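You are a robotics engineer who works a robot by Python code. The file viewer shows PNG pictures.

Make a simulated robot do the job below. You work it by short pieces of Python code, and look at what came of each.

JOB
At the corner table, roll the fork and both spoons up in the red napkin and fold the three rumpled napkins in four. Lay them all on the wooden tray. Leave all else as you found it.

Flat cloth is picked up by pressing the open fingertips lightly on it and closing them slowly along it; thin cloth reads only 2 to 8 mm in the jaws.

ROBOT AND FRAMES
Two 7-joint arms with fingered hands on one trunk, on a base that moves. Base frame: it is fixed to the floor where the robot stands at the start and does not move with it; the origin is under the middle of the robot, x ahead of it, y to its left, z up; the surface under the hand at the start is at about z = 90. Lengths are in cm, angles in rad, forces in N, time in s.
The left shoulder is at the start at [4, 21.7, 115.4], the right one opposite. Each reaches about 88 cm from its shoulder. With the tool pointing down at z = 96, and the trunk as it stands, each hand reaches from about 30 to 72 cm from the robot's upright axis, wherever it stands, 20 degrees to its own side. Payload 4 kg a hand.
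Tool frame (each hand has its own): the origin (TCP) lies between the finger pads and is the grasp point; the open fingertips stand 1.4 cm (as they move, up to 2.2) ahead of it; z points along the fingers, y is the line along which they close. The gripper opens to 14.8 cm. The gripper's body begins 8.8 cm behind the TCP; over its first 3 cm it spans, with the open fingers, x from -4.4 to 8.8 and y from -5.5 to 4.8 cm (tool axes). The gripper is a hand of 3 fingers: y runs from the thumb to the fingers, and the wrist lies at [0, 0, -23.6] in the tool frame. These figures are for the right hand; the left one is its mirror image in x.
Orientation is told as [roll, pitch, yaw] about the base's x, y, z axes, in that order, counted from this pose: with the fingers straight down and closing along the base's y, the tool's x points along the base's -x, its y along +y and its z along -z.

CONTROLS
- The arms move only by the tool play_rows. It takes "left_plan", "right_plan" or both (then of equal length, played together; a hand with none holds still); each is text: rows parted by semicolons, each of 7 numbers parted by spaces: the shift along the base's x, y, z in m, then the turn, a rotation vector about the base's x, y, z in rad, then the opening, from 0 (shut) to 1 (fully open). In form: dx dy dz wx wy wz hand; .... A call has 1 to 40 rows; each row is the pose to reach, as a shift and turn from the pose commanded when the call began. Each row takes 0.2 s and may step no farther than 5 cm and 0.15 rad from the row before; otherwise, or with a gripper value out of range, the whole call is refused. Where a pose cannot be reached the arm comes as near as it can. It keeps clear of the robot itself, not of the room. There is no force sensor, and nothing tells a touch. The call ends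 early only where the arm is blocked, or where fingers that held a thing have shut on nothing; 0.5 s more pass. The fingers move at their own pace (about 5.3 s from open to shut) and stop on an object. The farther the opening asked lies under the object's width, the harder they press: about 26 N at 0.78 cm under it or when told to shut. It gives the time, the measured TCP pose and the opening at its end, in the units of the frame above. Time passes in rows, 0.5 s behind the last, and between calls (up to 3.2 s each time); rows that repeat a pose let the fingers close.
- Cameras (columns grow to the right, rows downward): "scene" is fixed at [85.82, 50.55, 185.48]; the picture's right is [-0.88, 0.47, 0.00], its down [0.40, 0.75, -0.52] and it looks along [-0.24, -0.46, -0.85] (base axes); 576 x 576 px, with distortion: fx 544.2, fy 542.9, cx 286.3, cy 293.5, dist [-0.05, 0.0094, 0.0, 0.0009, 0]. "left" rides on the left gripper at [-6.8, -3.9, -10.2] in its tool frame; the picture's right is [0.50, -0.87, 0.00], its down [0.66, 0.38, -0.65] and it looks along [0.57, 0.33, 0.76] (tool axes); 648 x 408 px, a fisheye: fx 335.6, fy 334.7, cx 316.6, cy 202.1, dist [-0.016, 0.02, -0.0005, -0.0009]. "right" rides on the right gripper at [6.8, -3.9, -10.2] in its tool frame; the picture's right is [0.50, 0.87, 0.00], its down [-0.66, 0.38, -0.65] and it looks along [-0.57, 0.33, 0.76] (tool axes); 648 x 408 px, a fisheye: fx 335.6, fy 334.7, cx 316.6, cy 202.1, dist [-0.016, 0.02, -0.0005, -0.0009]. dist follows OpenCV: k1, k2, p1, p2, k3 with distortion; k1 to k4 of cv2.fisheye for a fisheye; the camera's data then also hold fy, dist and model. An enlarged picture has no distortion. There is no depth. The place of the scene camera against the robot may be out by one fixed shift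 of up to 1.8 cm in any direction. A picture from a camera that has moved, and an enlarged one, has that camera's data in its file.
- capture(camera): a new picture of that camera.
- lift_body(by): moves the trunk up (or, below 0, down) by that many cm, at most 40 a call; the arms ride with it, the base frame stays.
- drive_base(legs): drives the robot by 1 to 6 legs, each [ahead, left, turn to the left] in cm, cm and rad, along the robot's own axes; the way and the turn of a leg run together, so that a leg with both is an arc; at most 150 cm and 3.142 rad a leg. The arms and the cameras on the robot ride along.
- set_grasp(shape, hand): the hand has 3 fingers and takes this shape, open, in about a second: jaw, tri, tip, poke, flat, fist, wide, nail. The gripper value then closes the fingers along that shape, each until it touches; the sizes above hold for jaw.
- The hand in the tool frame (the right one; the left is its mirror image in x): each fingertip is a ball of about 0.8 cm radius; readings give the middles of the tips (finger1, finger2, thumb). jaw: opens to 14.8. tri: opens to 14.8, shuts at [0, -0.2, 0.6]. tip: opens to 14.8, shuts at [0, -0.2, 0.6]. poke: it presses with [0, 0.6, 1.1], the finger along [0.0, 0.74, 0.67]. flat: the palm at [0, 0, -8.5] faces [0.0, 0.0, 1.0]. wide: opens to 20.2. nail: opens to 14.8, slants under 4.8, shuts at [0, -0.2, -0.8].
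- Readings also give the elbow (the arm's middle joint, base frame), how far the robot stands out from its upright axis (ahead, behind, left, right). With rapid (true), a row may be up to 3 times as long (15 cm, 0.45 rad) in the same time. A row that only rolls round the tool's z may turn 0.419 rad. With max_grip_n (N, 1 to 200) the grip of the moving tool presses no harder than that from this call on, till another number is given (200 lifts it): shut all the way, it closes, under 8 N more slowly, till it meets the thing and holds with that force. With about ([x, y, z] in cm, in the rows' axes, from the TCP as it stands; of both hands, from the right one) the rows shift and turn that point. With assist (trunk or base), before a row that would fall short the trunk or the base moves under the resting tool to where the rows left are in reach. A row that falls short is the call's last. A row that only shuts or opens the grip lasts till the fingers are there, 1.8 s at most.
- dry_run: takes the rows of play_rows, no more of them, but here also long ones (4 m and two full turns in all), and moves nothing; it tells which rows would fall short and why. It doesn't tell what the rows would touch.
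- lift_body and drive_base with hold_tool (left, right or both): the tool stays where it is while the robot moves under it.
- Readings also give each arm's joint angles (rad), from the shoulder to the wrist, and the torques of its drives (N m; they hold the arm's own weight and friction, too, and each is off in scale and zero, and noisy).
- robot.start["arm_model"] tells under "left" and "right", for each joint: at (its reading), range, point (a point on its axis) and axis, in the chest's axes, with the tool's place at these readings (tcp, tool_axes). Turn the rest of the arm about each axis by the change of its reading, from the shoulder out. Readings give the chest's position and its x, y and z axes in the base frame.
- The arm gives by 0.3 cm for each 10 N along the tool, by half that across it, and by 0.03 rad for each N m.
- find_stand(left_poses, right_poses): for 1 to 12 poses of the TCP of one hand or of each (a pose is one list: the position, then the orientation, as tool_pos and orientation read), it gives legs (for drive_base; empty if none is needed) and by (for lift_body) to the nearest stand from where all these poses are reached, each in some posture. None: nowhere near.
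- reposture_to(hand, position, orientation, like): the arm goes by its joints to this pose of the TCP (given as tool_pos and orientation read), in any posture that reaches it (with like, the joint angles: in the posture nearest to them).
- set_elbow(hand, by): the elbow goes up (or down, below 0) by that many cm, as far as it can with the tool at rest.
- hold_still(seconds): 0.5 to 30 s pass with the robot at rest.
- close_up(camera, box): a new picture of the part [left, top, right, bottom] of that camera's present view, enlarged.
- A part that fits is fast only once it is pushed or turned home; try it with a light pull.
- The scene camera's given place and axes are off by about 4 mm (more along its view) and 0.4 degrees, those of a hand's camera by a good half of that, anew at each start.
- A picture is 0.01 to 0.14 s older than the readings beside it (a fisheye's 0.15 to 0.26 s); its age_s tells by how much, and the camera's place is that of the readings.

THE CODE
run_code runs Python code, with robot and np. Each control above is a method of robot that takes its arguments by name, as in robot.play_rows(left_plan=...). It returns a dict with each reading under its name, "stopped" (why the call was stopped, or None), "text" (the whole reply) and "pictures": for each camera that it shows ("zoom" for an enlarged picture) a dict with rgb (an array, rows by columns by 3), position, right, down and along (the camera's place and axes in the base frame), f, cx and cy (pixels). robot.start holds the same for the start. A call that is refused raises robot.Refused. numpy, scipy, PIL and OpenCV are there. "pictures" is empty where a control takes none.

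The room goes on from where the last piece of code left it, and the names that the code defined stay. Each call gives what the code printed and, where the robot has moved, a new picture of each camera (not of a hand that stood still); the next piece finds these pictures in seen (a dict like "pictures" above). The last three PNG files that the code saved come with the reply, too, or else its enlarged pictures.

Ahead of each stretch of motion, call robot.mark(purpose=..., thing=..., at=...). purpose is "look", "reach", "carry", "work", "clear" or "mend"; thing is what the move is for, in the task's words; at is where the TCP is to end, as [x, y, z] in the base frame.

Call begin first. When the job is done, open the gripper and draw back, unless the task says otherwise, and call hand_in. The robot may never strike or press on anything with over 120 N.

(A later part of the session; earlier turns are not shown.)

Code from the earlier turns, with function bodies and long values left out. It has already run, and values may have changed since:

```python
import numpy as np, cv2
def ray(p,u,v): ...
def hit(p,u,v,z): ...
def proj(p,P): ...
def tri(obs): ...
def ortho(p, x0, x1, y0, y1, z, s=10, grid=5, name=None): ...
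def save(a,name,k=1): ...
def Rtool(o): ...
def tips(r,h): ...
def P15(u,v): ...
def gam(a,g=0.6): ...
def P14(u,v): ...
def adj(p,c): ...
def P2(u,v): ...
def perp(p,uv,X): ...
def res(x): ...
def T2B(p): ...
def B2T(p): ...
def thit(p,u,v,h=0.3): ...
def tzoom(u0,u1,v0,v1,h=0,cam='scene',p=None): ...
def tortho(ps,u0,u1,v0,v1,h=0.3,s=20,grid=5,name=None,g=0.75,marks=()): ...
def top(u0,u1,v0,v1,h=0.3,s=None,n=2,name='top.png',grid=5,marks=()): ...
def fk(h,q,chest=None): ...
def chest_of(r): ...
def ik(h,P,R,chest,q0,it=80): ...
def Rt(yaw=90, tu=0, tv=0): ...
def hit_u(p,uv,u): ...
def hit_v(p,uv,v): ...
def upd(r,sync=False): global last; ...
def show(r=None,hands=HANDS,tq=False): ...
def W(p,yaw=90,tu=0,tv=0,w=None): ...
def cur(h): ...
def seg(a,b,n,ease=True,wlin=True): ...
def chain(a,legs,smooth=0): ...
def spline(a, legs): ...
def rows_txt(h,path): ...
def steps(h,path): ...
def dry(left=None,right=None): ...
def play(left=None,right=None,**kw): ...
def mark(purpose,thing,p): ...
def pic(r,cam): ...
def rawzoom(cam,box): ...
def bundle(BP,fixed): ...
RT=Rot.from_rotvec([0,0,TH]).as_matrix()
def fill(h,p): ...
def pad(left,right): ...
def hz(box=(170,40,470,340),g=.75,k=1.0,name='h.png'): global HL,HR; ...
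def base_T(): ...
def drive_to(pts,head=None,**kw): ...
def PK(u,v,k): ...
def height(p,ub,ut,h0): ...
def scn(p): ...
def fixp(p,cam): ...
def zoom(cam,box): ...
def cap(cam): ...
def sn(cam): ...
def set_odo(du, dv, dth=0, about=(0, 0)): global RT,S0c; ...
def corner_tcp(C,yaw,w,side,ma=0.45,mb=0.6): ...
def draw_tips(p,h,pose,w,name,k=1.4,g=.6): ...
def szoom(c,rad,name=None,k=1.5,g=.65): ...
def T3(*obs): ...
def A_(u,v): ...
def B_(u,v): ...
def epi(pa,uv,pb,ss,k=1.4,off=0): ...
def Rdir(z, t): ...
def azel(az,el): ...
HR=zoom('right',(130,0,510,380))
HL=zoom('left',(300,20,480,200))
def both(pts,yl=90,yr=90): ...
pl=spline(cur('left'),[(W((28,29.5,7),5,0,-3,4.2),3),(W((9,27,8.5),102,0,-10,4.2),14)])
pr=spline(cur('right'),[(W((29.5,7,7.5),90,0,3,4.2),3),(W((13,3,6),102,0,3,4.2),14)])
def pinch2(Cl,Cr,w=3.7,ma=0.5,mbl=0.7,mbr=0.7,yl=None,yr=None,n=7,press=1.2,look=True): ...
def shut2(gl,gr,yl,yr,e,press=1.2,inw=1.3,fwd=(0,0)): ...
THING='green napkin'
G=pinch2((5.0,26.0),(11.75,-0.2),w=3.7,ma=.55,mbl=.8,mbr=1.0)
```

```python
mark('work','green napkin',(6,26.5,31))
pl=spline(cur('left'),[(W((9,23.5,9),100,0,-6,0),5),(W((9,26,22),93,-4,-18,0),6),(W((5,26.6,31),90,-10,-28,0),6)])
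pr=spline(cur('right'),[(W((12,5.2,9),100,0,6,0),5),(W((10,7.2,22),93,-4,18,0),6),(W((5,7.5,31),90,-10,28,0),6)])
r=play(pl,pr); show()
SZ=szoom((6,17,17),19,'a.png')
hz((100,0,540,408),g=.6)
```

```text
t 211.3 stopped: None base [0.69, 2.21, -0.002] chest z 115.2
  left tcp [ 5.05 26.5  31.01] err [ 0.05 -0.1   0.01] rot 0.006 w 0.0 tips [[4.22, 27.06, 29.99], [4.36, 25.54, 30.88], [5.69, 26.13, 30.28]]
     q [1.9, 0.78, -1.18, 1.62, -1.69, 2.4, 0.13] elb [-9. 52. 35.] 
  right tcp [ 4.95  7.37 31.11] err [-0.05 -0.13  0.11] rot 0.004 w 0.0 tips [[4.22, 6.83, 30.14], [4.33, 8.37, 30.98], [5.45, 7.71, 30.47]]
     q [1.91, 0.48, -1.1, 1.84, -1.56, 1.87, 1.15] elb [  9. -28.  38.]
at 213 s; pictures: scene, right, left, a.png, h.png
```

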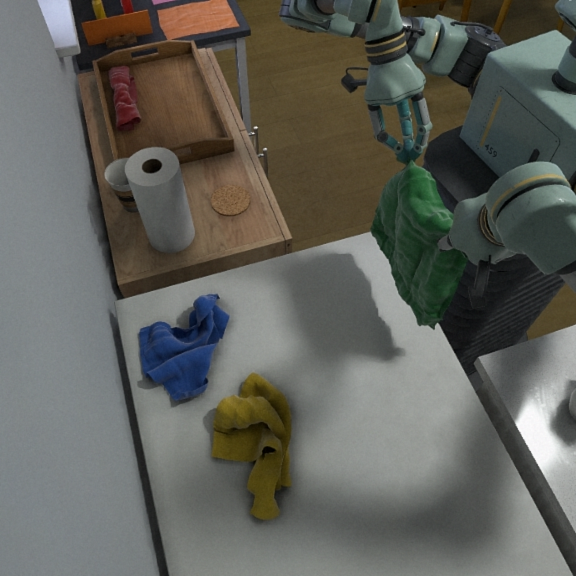

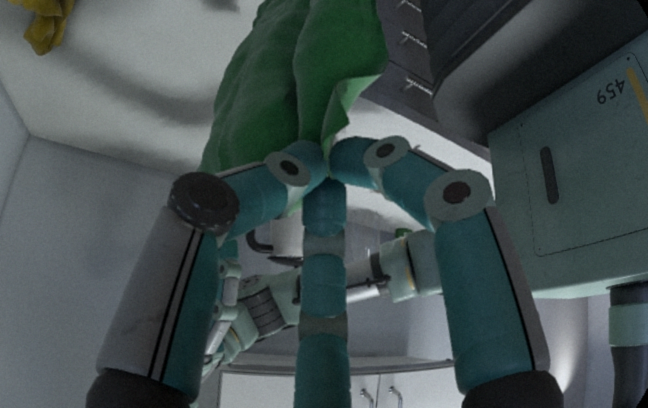

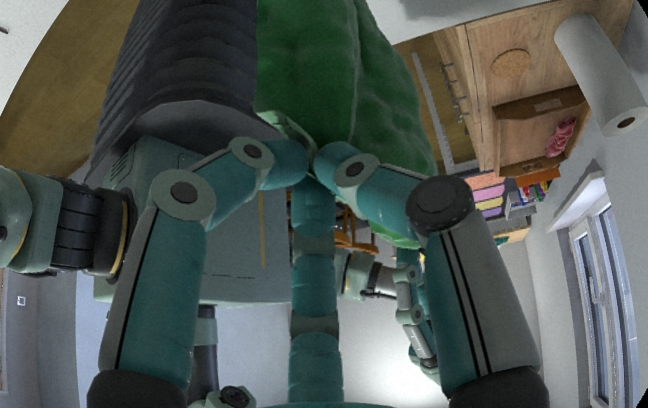

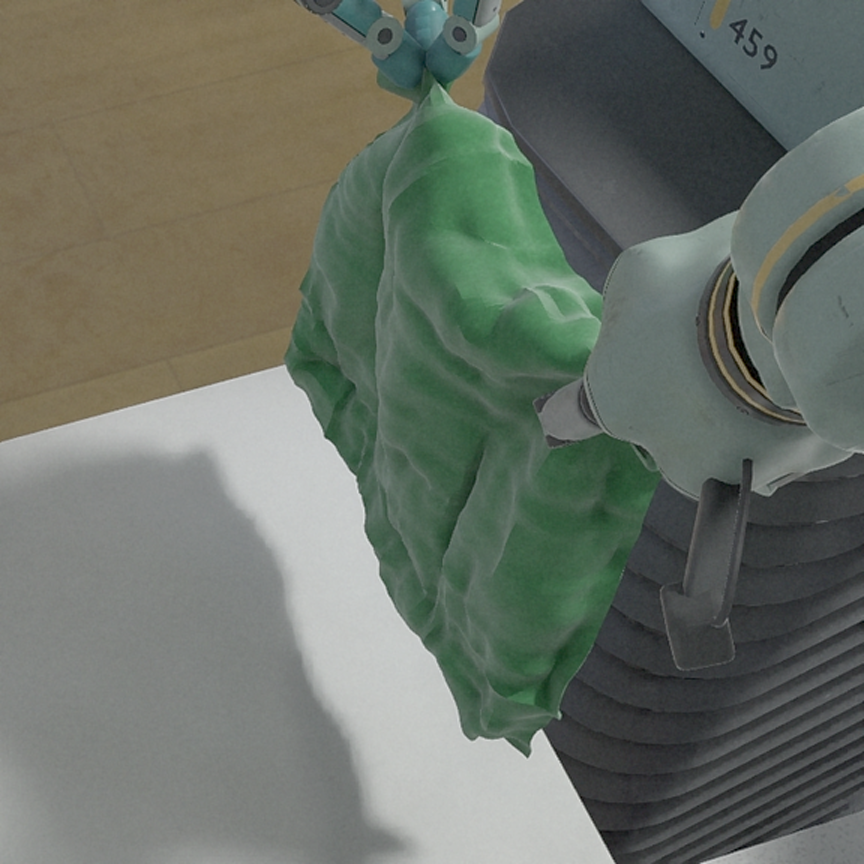

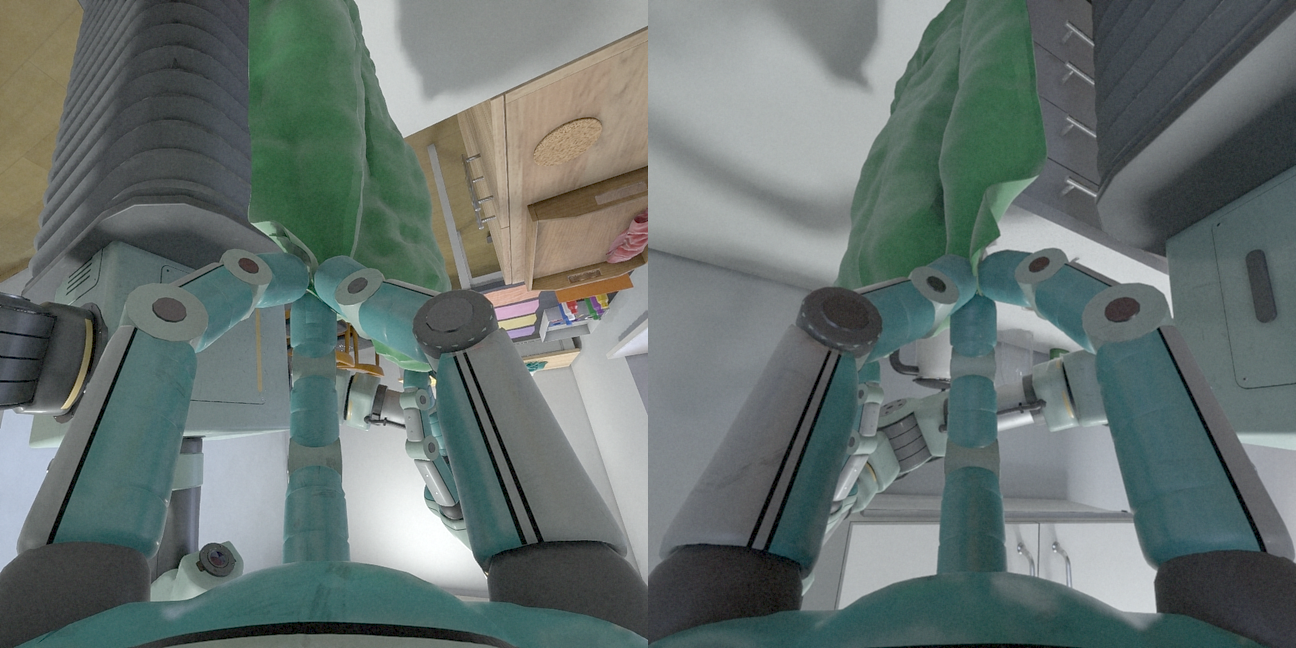

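```python
mark('work','green napkin',(26.5,28.3,10))
pl,pr=both([(-2.8,17,10.1,28,-16,27,0,4),(-3.5,17,10.2,15,-18,20,0,6),(2,17,10.3,9,-10,14,0,5),(14,17.5,10.3,7,-3,10,0,7),(26.5,18,10.3,10,8,8,0,8)])
r=play(pl,pr); show()
ps,_=top(-3,36,-2,37,h=.3,n=1,s=26,grid=2)
hz((100,0,540,408),g=.6)
```

```text
t 219.9 stopped: None base [0.69, 2.21, -0.002] chest z 115.27
  left tcp [26.49 28.08  9.96] err [-0.01 -0.22 -0.04] rot 0.006 w 0.0 tips [[25.95, 28.97, 8.98], [26.03, 27.32, 9.33], [27.35, 27.97, 9.38]]
     q [1.65, 0.53, -1.44, 1.34, -2.13, 1.9, 0.04] elb [-1. 45. 28.] 
  right tcp [26.47  7.56 10.06] err [-0.03 -0.14  0.06] rot 0.003 w 0.0 tips [[26.0, 6.71, 9.15], [26.01, 8.45, 9.43], [27.16, 7.67, 9.53]]
     q [1.77, 0.33, -1.63, 1.46, -2.0, 1.7, 0.77] elb [ 12. -22.  32.]
at 220 s; pictures: scene, right, left, top.png, h.png
```

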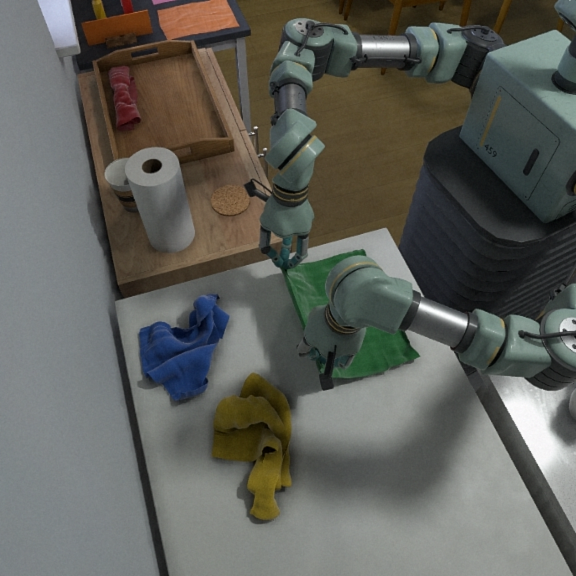

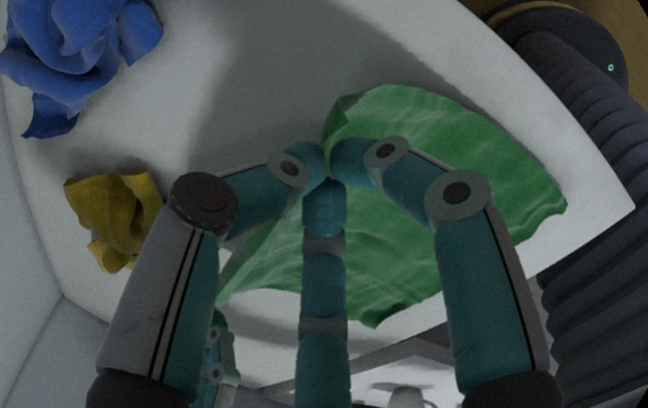

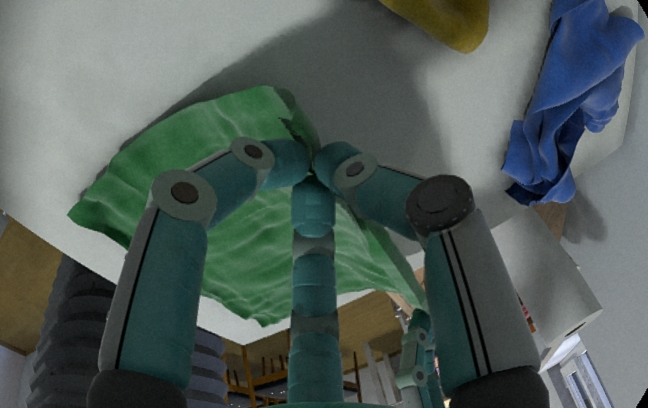

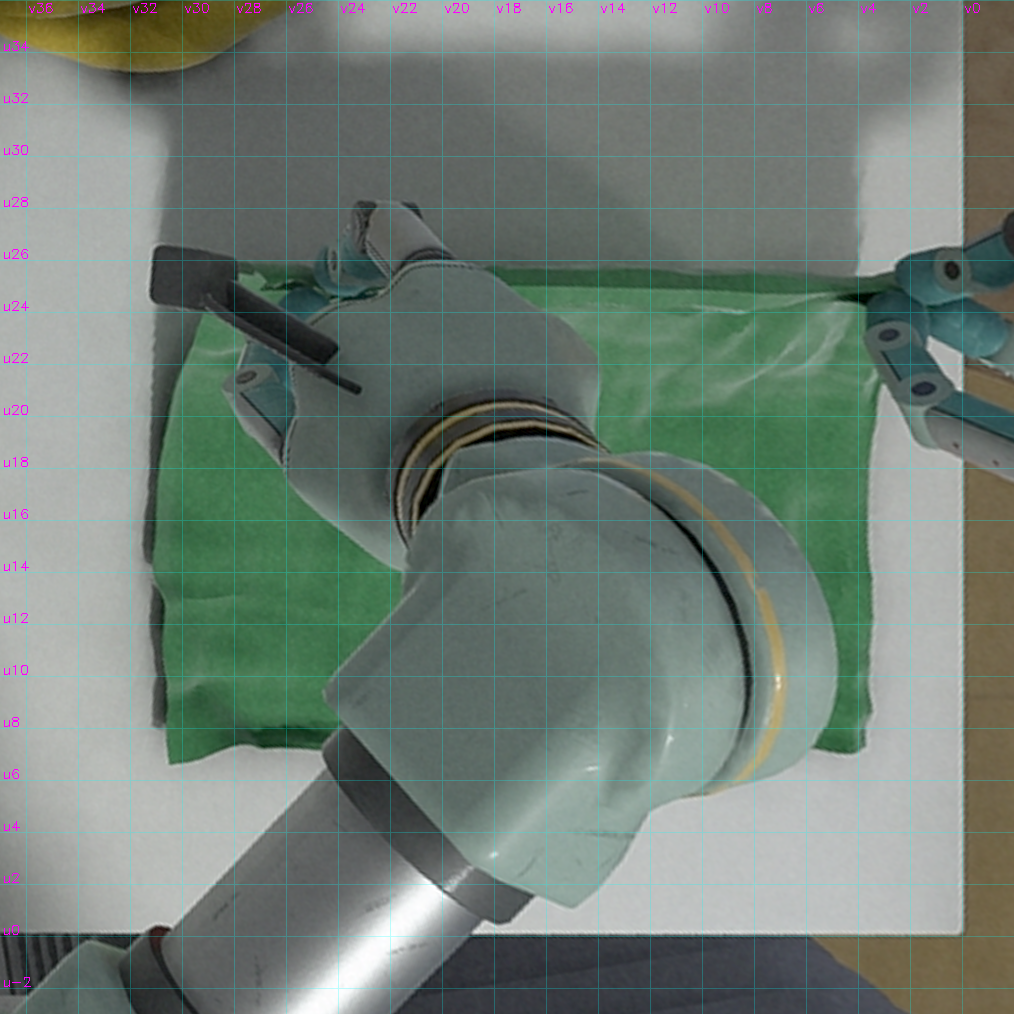

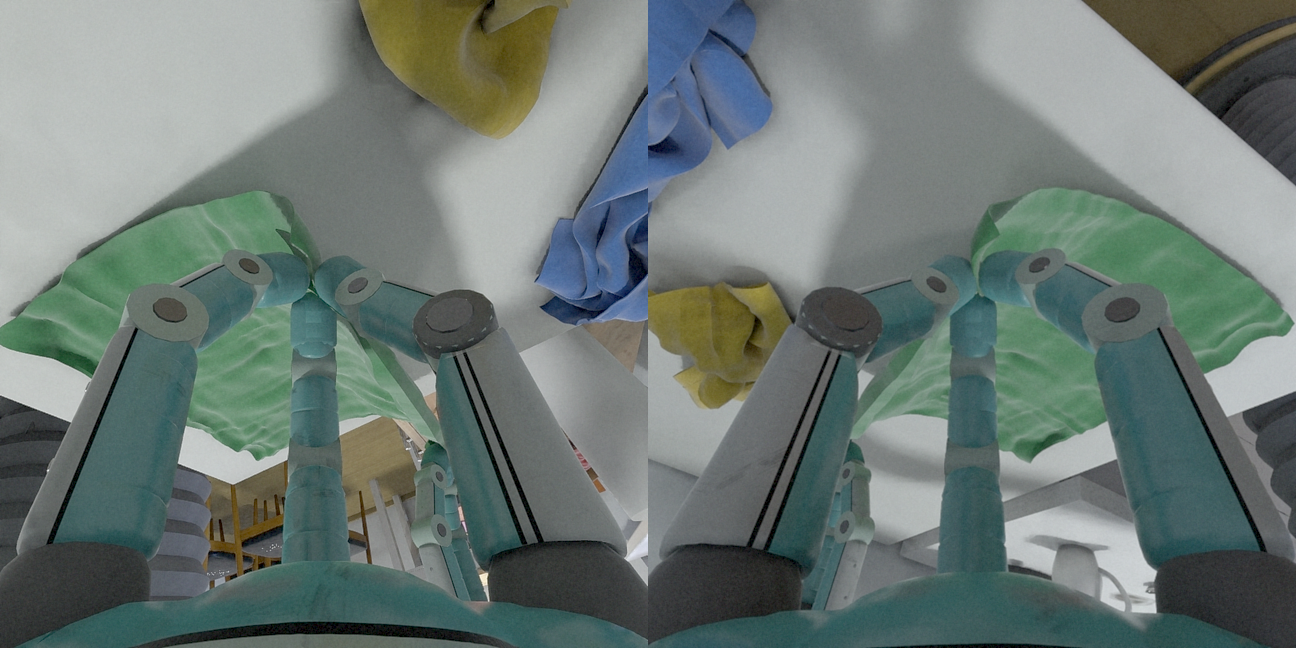

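```python
mark('work','green napkin',(10.7,27.4,1.6))
pl,pr=both([(21,17.7,10.2,11.3,5,7,0,4),(16,17.4,10.2,10.2,3,5,0,4),(12.5,17.3,10.2,7,1,3,0,4),(10.9,17.3,10.2,3.6,0,1,0,3),(10.7,17.3,10.2,2.3,0,0,0,2)])
r=play(pl,pr); show()
ps,_=top(0,26,-2,37,h=.5,n=1,s=26,grid=2)
hz((100,0,540,408),g=.6)
```

```text
t 224.4 stopped: None base [0.69, 2.21, -0.002] chest z 115.31
  left tcp [10.73 27.31  2.33] err [ 0.03 -0.19  0.03] rot 0.003 w 0.0 tips [[10.06, 28.32, 1.56], [10.18, 26.64, 1.67], [11.5, 27.29, 1.63]]
     q [1.53, 0.71, -1.48, 1.97, -2.25, 2.01, 0.43] elb [-5. 50. 24.] 
  right tcp [10.66  7.02  2.38] err [-0.04 -0.08  0.08] rot 0.006 w 0.0 tips [[10.07, 6.05, 1.67], [10.11, 7.81, 1.71], [11.27, 7.04, 1.75]]
     q [1.67, 0.31, -1.67, 1.92, -2.05, 1.77, 1.22] elb [ 13. -21.  29.]
at 224 s; pictures: scene, right, left, top.png, h.png
```

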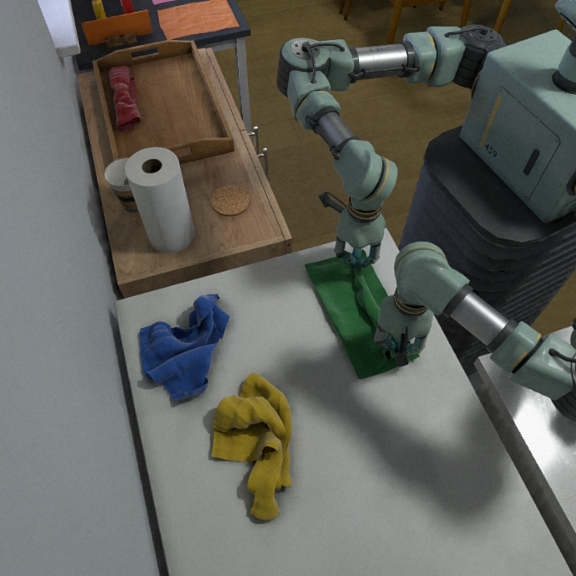

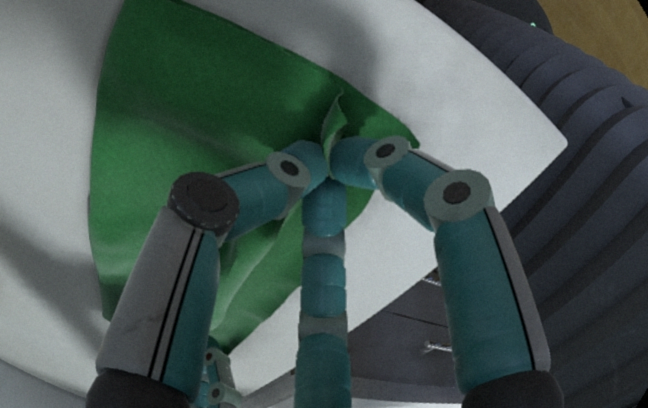

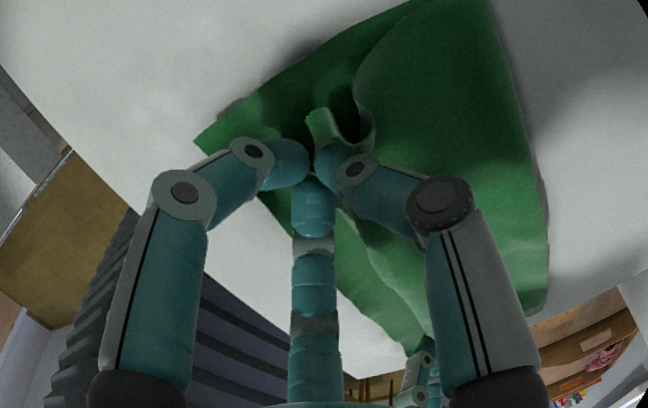

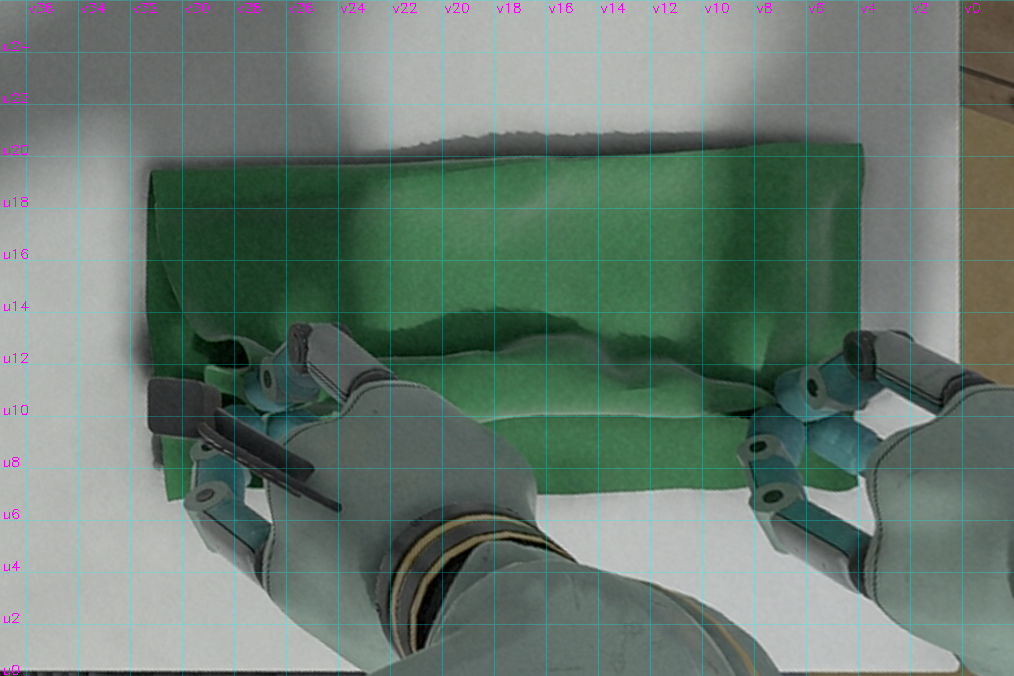

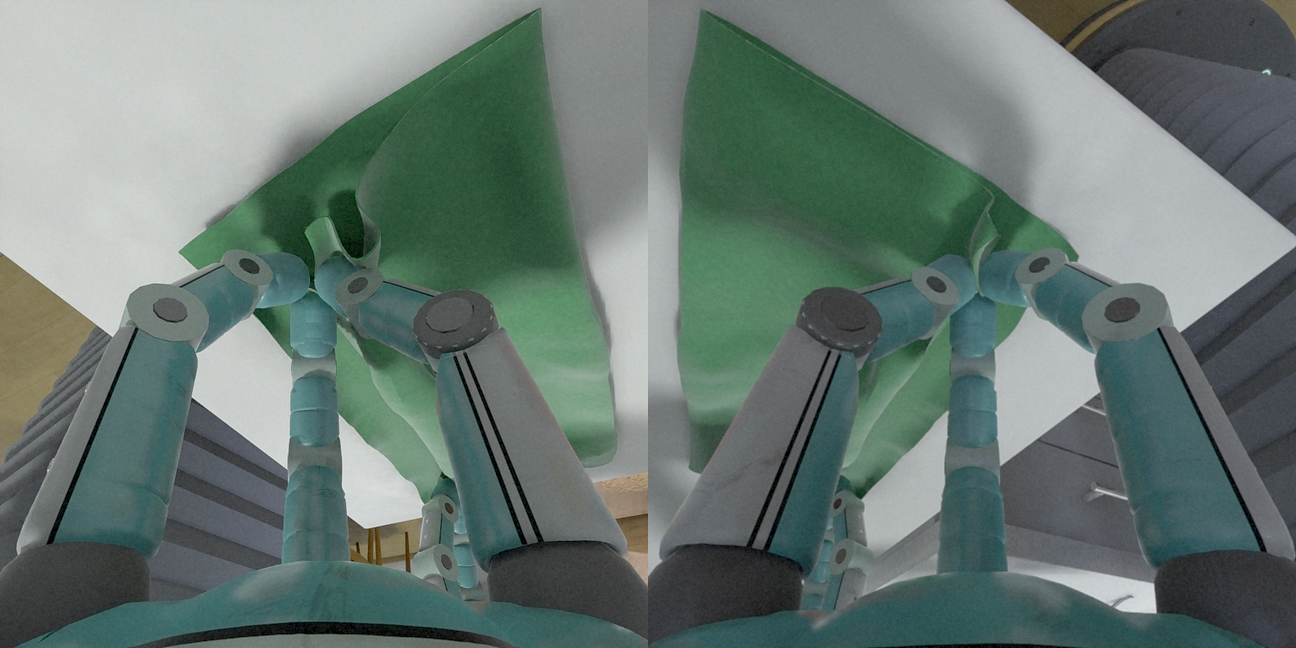

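```python
pl,pr=both([(10.9,17.3,10.2,1.3,0,0,0,3),(8.9,17.3,10.5,1.3,0,0,4.2,8),(8.9,17.3,10.5,4.2,0,0,4.2,4)])
r=play(pl,pr); show()
ps,_=top(0,26,-2,37,h=.5,n=1,s=26,grid=2)
hz((100,0,540,408),g=.6)
```

```text
t 228.6 stopped: None base [0.69, 2.21, -0.002] chest z 115.31
  left tcp [ 8.93 27.67  4.24] err [ 0.03 -0.13  0.04] rot 0.003 w 4.26 tips [[7.61, 30.11, 3.66], [7.47, 25.18, 3.76], [11.85, 27.62, 3.63]]
     q [1.57, 0.75, -1.47, 2.04, -2.22, 2.04, 0.45] elb [-6. 51. 26.] 
  right tcp [8.89 6.67 4.27] err [-0.01 -0.13  0.07] rot 0.006 w 4.23 tips [[7.37, 4.16, 3.71], [7.5, 9.15, 3.71], [11.8, 6.69, 3.59]]
     q [1.7, 0.32, -1.64, 1.99, -2.03, 1.8, 1.26] elb [ 12. -21.  30.]
at 229 s; pictures: scene, right, left, top.png, h.png
```

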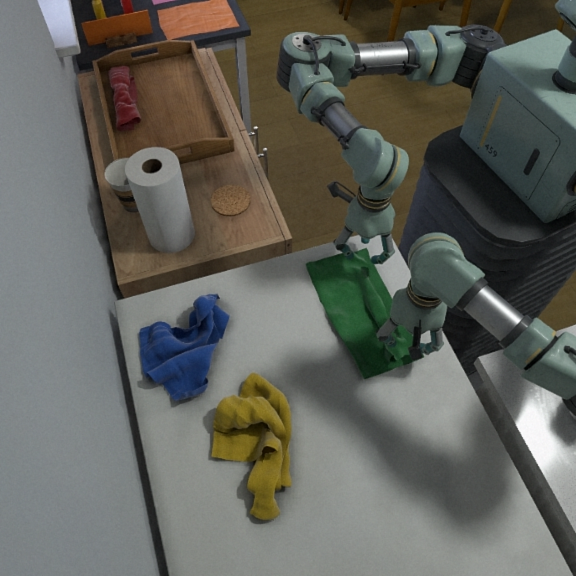

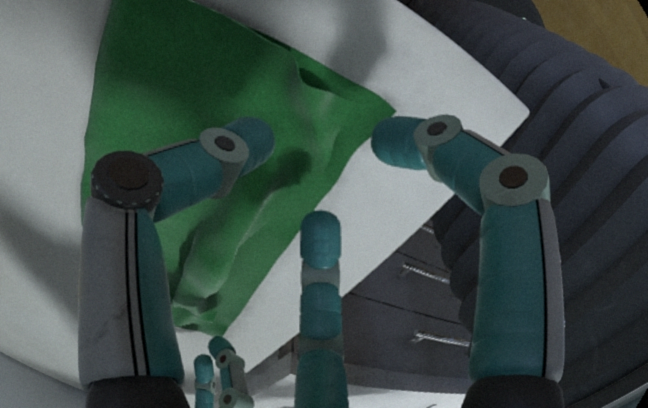

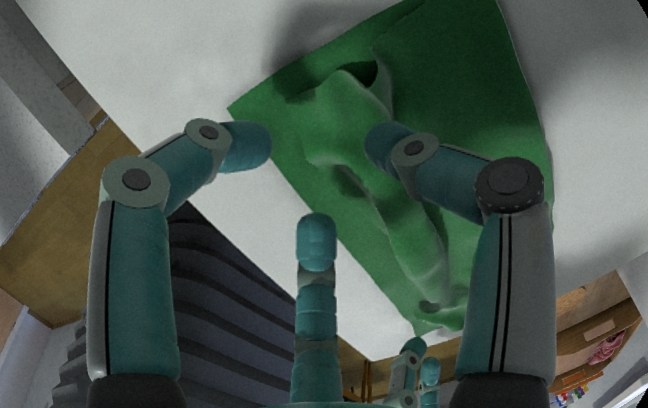

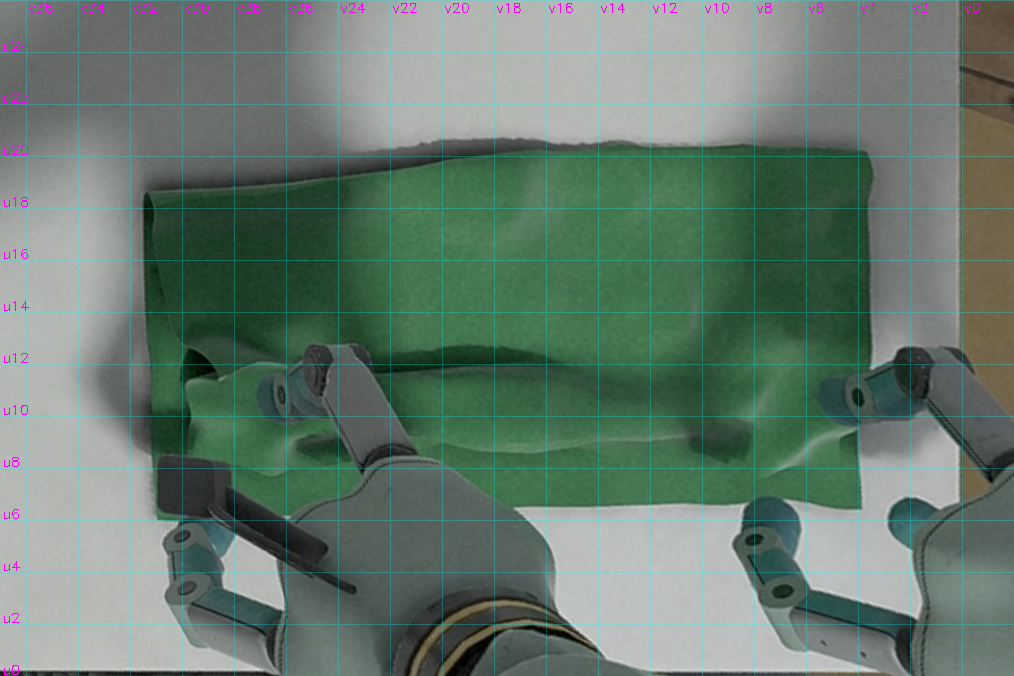

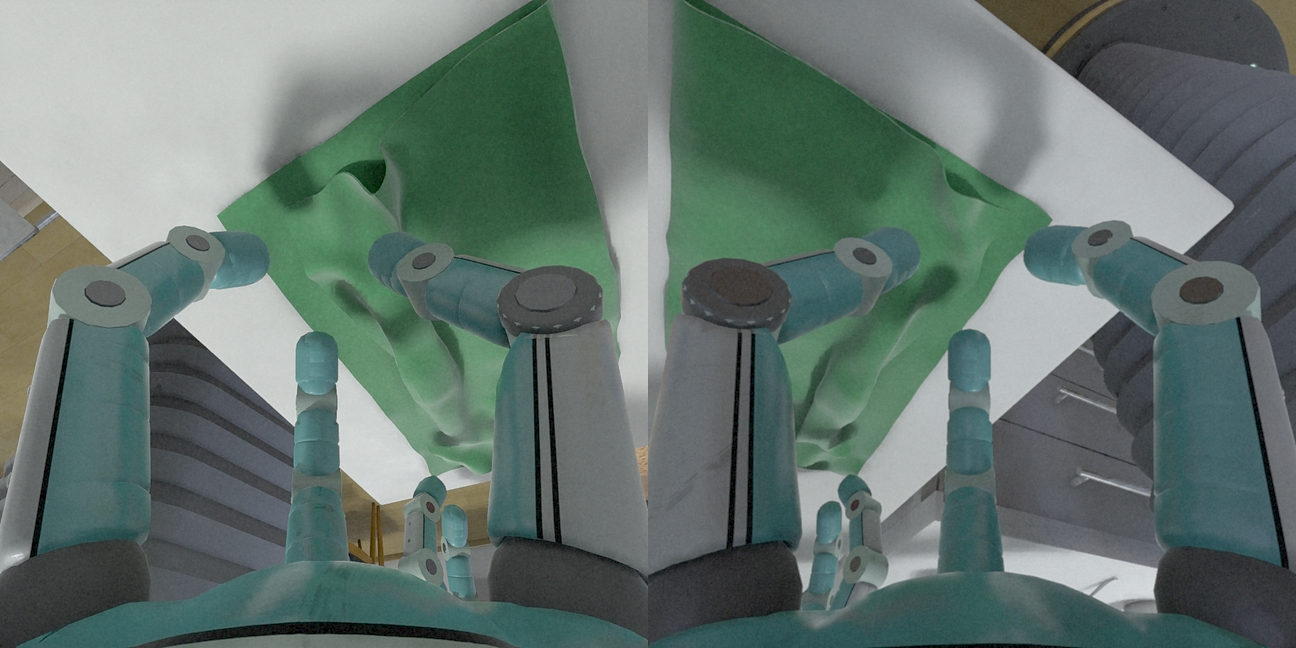

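```python
show()
import inspect
top(-5,65,-5,65,0,n=4,name='top.png')
```

```text
t 228.6 stopped: None base [0.69, 2.21, -0.002] chest z 115.31
  left tcp [ 8.93 27.67  4.24] err [ 0.03 -0.13  0.04] rot 0.003 w 4.26 tips [[7.61, 30.11, 3.66], [7.47, 25.18, 3.76], [11.85, 27.62, 3.63]]
     q [1.57, 0.75, -1.47, 2.04, -2.22, 2.04, 0.45] elb [-6. 51. 26.] 
  right tcp [8.89 6.67 4.27] err [-0.01 -0.13  0.07] rot 0.006 w 4.23 tips [[7.37, 4.16, 3.71], [7.5, 9.15, 3.71], [11.8, 6.69, 3.59]]
     q [1.7, 0.32, -1.64, 1.99, -2.03, 1.8, 1.26] elb [ 12. -21.  30.] 
at 229 s; pictures: top.png
```

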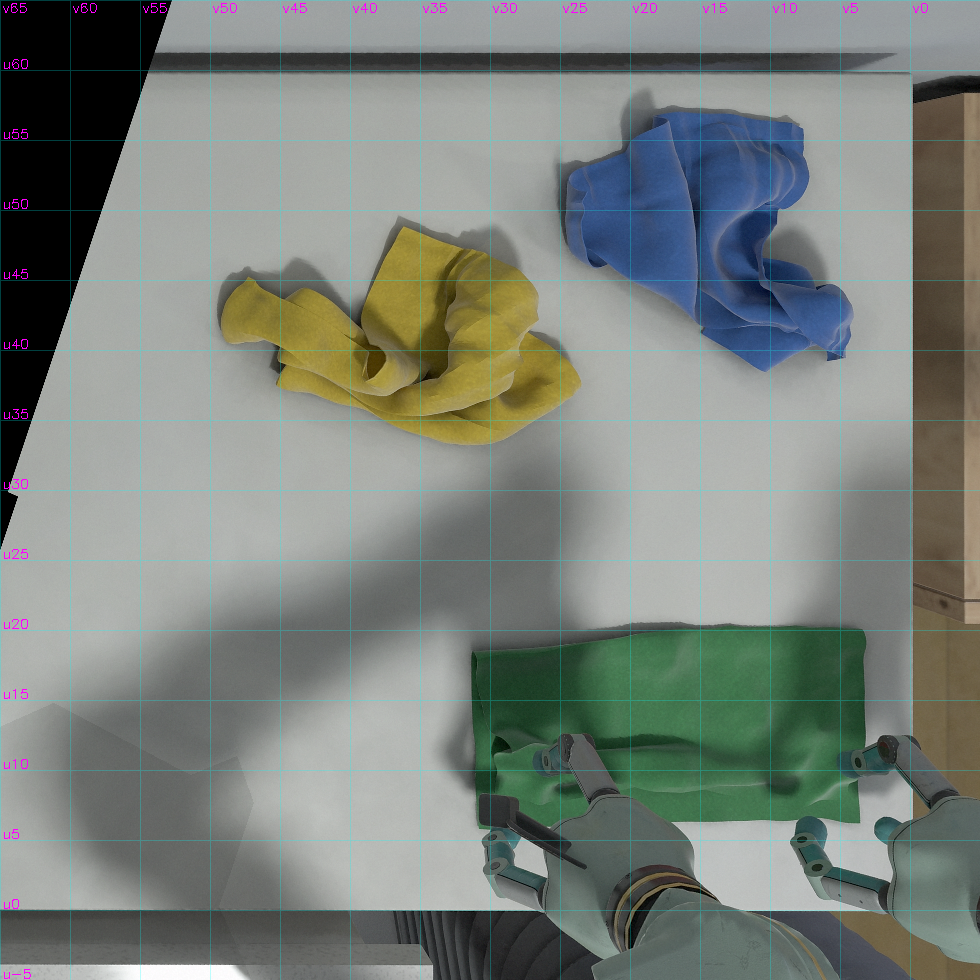

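```python
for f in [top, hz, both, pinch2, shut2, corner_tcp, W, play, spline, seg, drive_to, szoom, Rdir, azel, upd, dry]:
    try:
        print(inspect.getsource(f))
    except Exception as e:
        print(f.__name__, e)
hz((60,0,600,408))
szoom((12,17,0),17,name='s.png')
```

```text
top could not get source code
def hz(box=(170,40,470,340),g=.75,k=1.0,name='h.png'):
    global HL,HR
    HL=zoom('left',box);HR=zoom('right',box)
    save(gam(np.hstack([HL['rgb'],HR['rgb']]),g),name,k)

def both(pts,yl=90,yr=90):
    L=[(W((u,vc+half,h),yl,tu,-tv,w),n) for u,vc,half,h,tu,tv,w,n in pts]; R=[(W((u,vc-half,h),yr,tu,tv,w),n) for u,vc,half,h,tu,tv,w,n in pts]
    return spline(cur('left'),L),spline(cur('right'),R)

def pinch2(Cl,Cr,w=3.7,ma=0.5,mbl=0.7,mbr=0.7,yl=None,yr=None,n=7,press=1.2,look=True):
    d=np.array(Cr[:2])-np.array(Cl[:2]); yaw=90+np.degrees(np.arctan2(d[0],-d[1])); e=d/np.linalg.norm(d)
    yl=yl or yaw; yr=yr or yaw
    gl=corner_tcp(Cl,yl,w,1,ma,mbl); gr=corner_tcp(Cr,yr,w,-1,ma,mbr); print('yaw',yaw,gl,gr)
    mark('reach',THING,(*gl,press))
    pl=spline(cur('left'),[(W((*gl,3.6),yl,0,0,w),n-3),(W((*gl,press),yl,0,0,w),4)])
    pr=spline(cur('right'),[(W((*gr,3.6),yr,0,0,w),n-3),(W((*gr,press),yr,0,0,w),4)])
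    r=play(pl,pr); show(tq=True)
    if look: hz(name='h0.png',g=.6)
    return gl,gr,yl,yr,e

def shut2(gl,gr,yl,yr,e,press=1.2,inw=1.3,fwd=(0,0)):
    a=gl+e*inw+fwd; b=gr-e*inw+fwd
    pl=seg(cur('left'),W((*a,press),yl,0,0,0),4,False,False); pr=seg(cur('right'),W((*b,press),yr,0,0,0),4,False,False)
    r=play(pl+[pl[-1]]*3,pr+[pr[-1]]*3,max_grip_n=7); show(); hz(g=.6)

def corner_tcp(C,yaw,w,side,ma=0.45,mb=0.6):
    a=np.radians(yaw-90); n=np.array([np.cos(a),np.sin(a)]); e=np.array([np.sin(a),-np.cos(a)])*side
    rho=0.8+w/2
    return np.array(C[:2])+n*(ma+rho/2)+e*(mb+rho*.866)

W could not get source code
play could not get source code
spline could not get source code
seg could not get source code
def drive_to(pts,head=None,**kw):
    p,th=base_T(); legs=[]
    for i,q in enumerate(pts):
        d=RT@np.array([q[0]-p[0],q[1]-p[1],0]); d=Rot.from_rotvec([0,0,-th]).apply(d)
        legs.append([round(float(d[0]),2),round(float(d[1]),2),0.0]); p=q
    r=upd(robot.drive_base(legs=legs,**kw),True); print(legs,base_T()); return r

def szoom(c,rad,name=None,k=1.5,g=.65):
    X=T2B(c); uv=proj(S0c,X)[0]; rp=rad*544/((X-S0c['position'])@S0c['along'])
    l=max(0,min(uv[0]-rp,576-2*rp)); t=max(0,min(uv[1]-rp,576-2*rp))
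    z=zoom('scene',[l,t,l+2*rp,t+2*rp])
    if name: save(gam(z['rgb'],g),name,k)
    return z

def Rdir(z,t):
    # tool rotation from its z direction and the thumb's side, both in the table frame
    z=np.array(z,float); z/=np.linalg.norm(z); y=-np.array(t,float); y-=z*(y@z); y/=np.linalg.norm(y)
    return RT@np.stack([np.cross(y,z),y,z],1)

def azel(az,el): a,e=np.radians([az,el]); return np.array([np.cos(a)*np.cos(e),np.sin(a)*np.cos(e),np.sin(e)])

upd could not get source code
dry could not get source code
at 229 s; pictures: h.png, s.png
```

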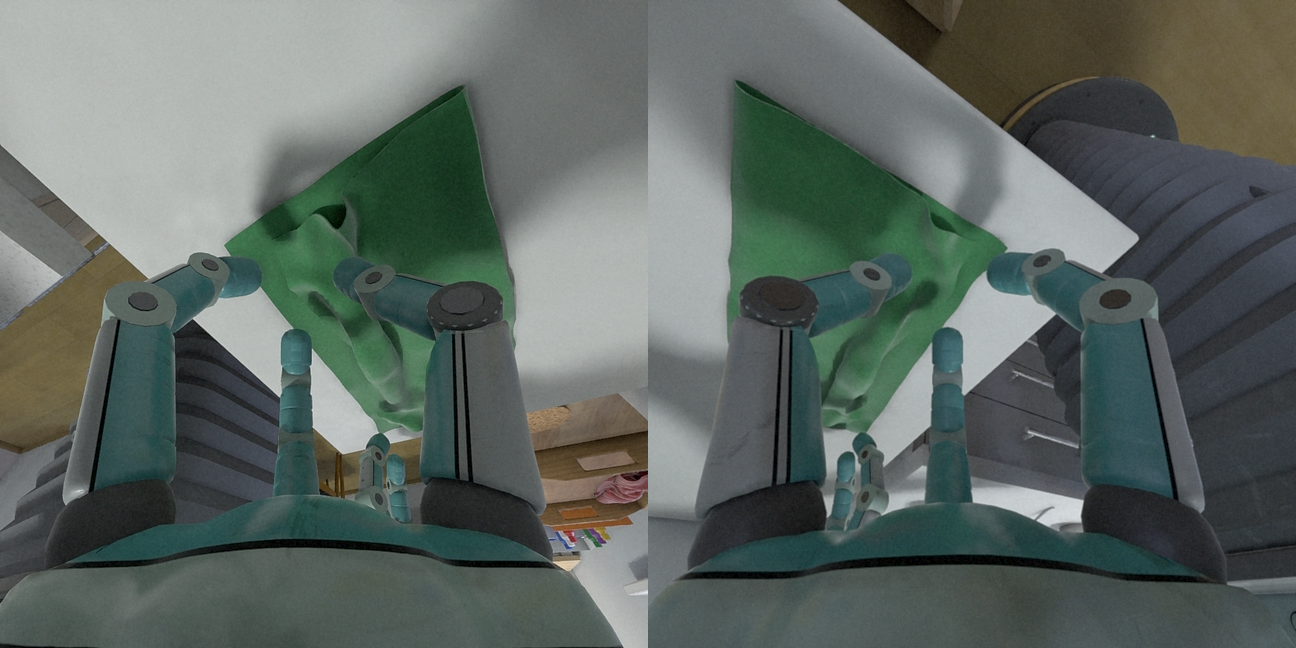

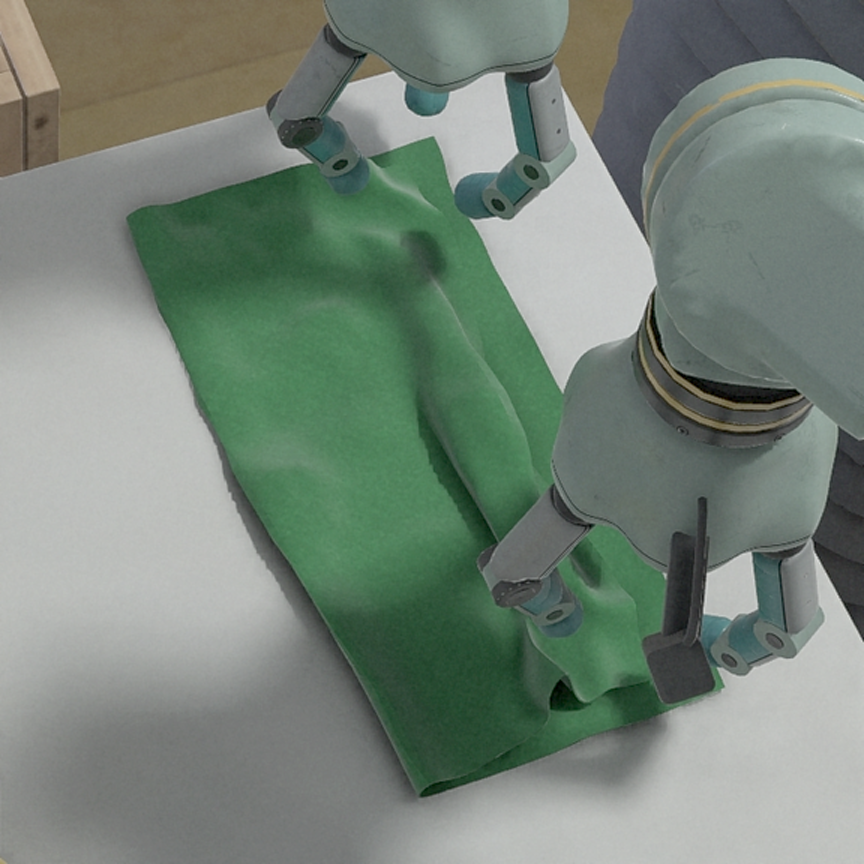

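```python
top(3,23,1,34,0.5,n=3,name='top.png',grid=2)
hz((200,100,420,320),g=.6)
```

```text
at 229 s; pictures: top.png, h.png
```

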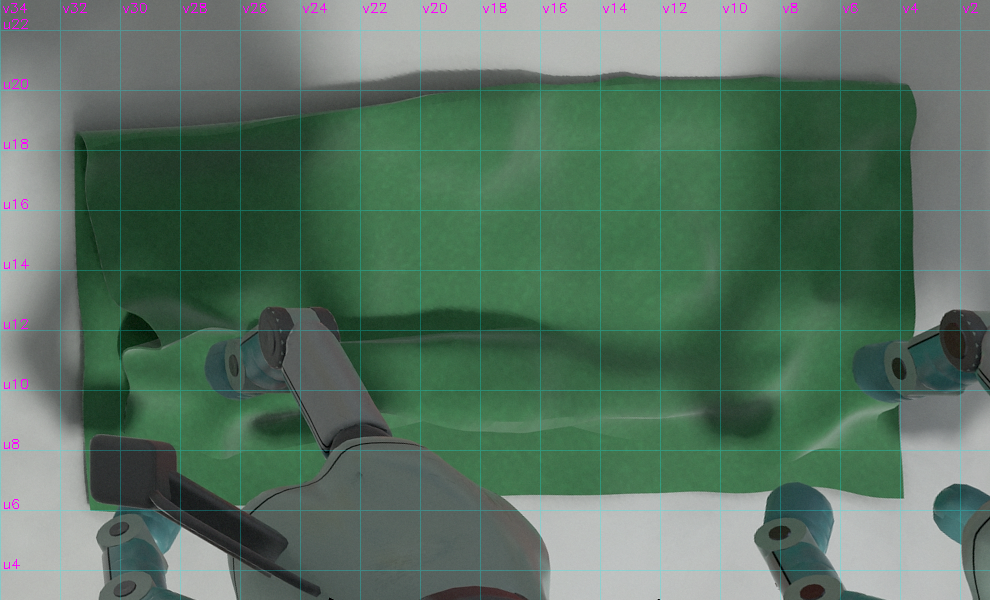

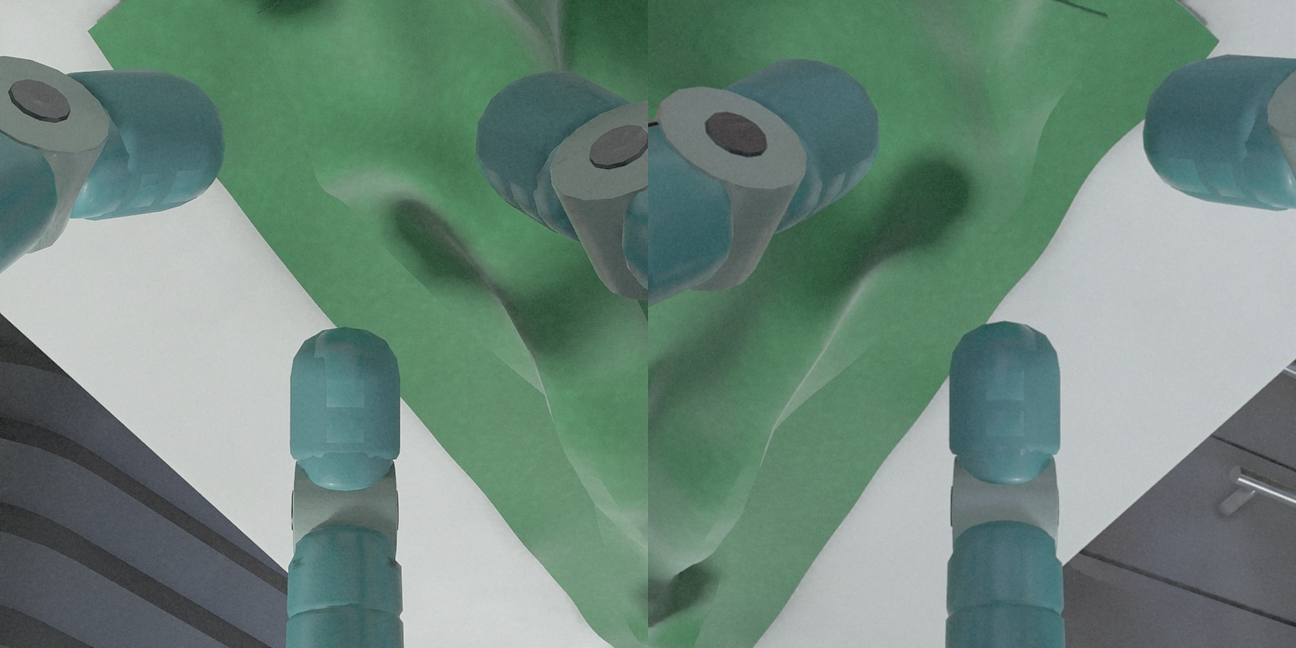

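```python
print(cur('left')); print(W((1,2,3),90,0,0,4)); print(THING); print(RT)
def two_tip(side,A,B,tilt,ht):
    # thumb tip at A, outer finger tip at B (table u,v), both tip centres at height ht, the inner finger raised by tilting
    A=np.array([*A,ht],float);B=np.array([*B,ht],float)
    L=np.linalg.norm(B-A); rho=L/np.sqrt(3); w=2*(rho-0.8)
    e=(B-A)/L; n=np.cross([0,0,1.],e)*side   # towards the inner side
    t=np.radians(tilt); m=n*np.cos(t)+np.array([0,0,1.])*np.sin(t); z=n*np.sin(t)-np.array([0,0,1.])*np.cos(t)
    C=(A+B)/2+m*rho/2
    P=C-0.6*z
    return P,Rdir(z,A-C),w
print(two_tip(1,(13.5,28.3),(8.5,28.6),18,0.8))
print(two_tip(-1,(13.5,6.5),(8.5,6.3),18,0.8))
```

```text
(array([44.61536897, 20.82698644, 94.3       ]), array([[-0.15931821, -0.98722728,  0.        ],
       [-0.98722728,  0.15931821,  0.        ],
       [-0.        ,  0.        , -1.        ]]), np.float64(4.2))
(array([32.7058637 , -3.38486364, 93.1       ]), array([[-0.15931821, -0.98722728,  0.        ],
       [-0.98722728,  0.15931821,  0.        ],
       [ 0.        ,  0.        , -1.        ]]), 4)
green napkin
[[ 0.98722728  0.15931821  0.        ]
 [-0.15931821  0.98722728 -0.        ]
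 [-0.          0.          1.        ]]
(array([10.92874073, 27.26234552,  1.81746365]), array([[ 0.30827186, -0.94890657, -0.067415  ],
       [-0.91287997, -0.27514259, -0.30157374],
       [ 0.26761657,  0.1545085 , -0.95105652]]), np.float64(4.183885660465059))
(array([10.95250121,  7.58746979,  1.8170182 ]), array([[-0.59502013, -0.80285869,  0.03699965],
       [-0.75784723,  0.57579949,  0.30679395],
       [-0.26761657,  0.1545085 , -0.95105652]]), np.float64(4.178119648005454))
at 229 s; pictures: none, as the robot has not moved
```

```python
def TT(side,A,B,tilt,ht):
    P,R,w=two_tip(side,A,B,tilt,ht); return (T2B(P),R,w)
def stroke(side,A,B0,B1,hand,tilt=18,ht=0.8,n0=5):
    p=spline(cur(hand),[(TT(side,A,B0,tilt,2.8),n0),(TT(side,A,B0,tilt,ht),3)])
    B0=np.array(B0);B1=np.array(B1)
    p2=[TT(side,A,B0+(B1-B0)*s,tilt,ht) for s in np.linspace(0,1,7)[1:]]
    return p,p2
pl,pl2=stroke(1,(13.6,28.0),(8.6,28.6),(6.7,29.6),'left')
pr,pr2=stroke(-1,(13.6,6.8),(8.9,6.6),(7.2,6.0),'right')
print(dry(pl+pl2,pr+pr2))
mark('work',THING,(10.9,27.3,1.8))
r=play(pl,pr); show(tq=True); hz((120,40,480,400),g=.6)
```

```text
left 14 rows, max step 0.88 cm 0.102 rad
right 14 rows, max step 0.88 cm 0.115 rad
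every row is in reach
left fingertips at the last pose, as now bent (base frame): [[43.5, 21.9, 91.1], [44.2, 17.1, 92.5], [48.1, 20.0, 91.1]]
right fingertips at the last pose, as now bent (base frame): [[40.1, -0.1, 91.0], [42.9, 3.8, 92.4], [45.2, -0.4, 91.0]]
{'stopped': None, 'text': 'every row is in reach\nleft fingertips at the last pose, as now bent (base frame): [[43.5, 21.9, 91.1], [44.2, 17.1, 92.5], [48.1, 20.0, 91.1]]\nright fingertips at the last pose, as now bent (base frame): [[40.1, -0.1, 91.0], [42.9, 3.8, 92.4], [45.2, -0.4, 91.0]]', 'every row is in reach': '', 'left fingertips at the last pose, as now bent (base frame)': [[43.5, 21.9, 91.1], [44.2, 17.1, 92.5], [48.1, 20.0, 91.1]], 'right fingertips at the last pose, as now bent (base frame)': [[40.1, -0.1, 91.0], [42.9, 3.8, 92.4], [45.2, -0.4, 91.0]], 'pictures': {}}
t 230.6 stopped: None base [0.69, 2.21, -0.002] chest z 115.31
  left tcp [10.94 26.99  1.89] err [-0.02 -0.12  0.07] rot 0.003 w 4.26 tips [[8.71, 28.49, 0.96], [10.58, 24.12, 2.33], [13.62, 27.84, 0.88]]
     q [1.33, 0.82, -1.24, 1.89, -2.06, 1.87, 0.69] elb [-9. 53. 20.] ('tq', [14.25, 1.8, 6.88, 1.57, 0.04, -0.12, -0.01])
  right tcp [11.17  7.65  1.93] err [-0.03 -0.16  0.14] rot 0.004 w 3.84 tips [[8.9, 6.41, 1.0], [11.09, 10.37, 2.19], [13.51, 6.66, 0.89]]
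     q [1.47, 0.49, -1.46, 2.04, -2.14, 1.61, 1.7] elb [ 12. -28.  22.] ('tq', [11.59, 1.1, 7.34, 1.56, -0.17, -0.38, 0.05])
at 231 s; pictures: scene, right, left, h.png
```

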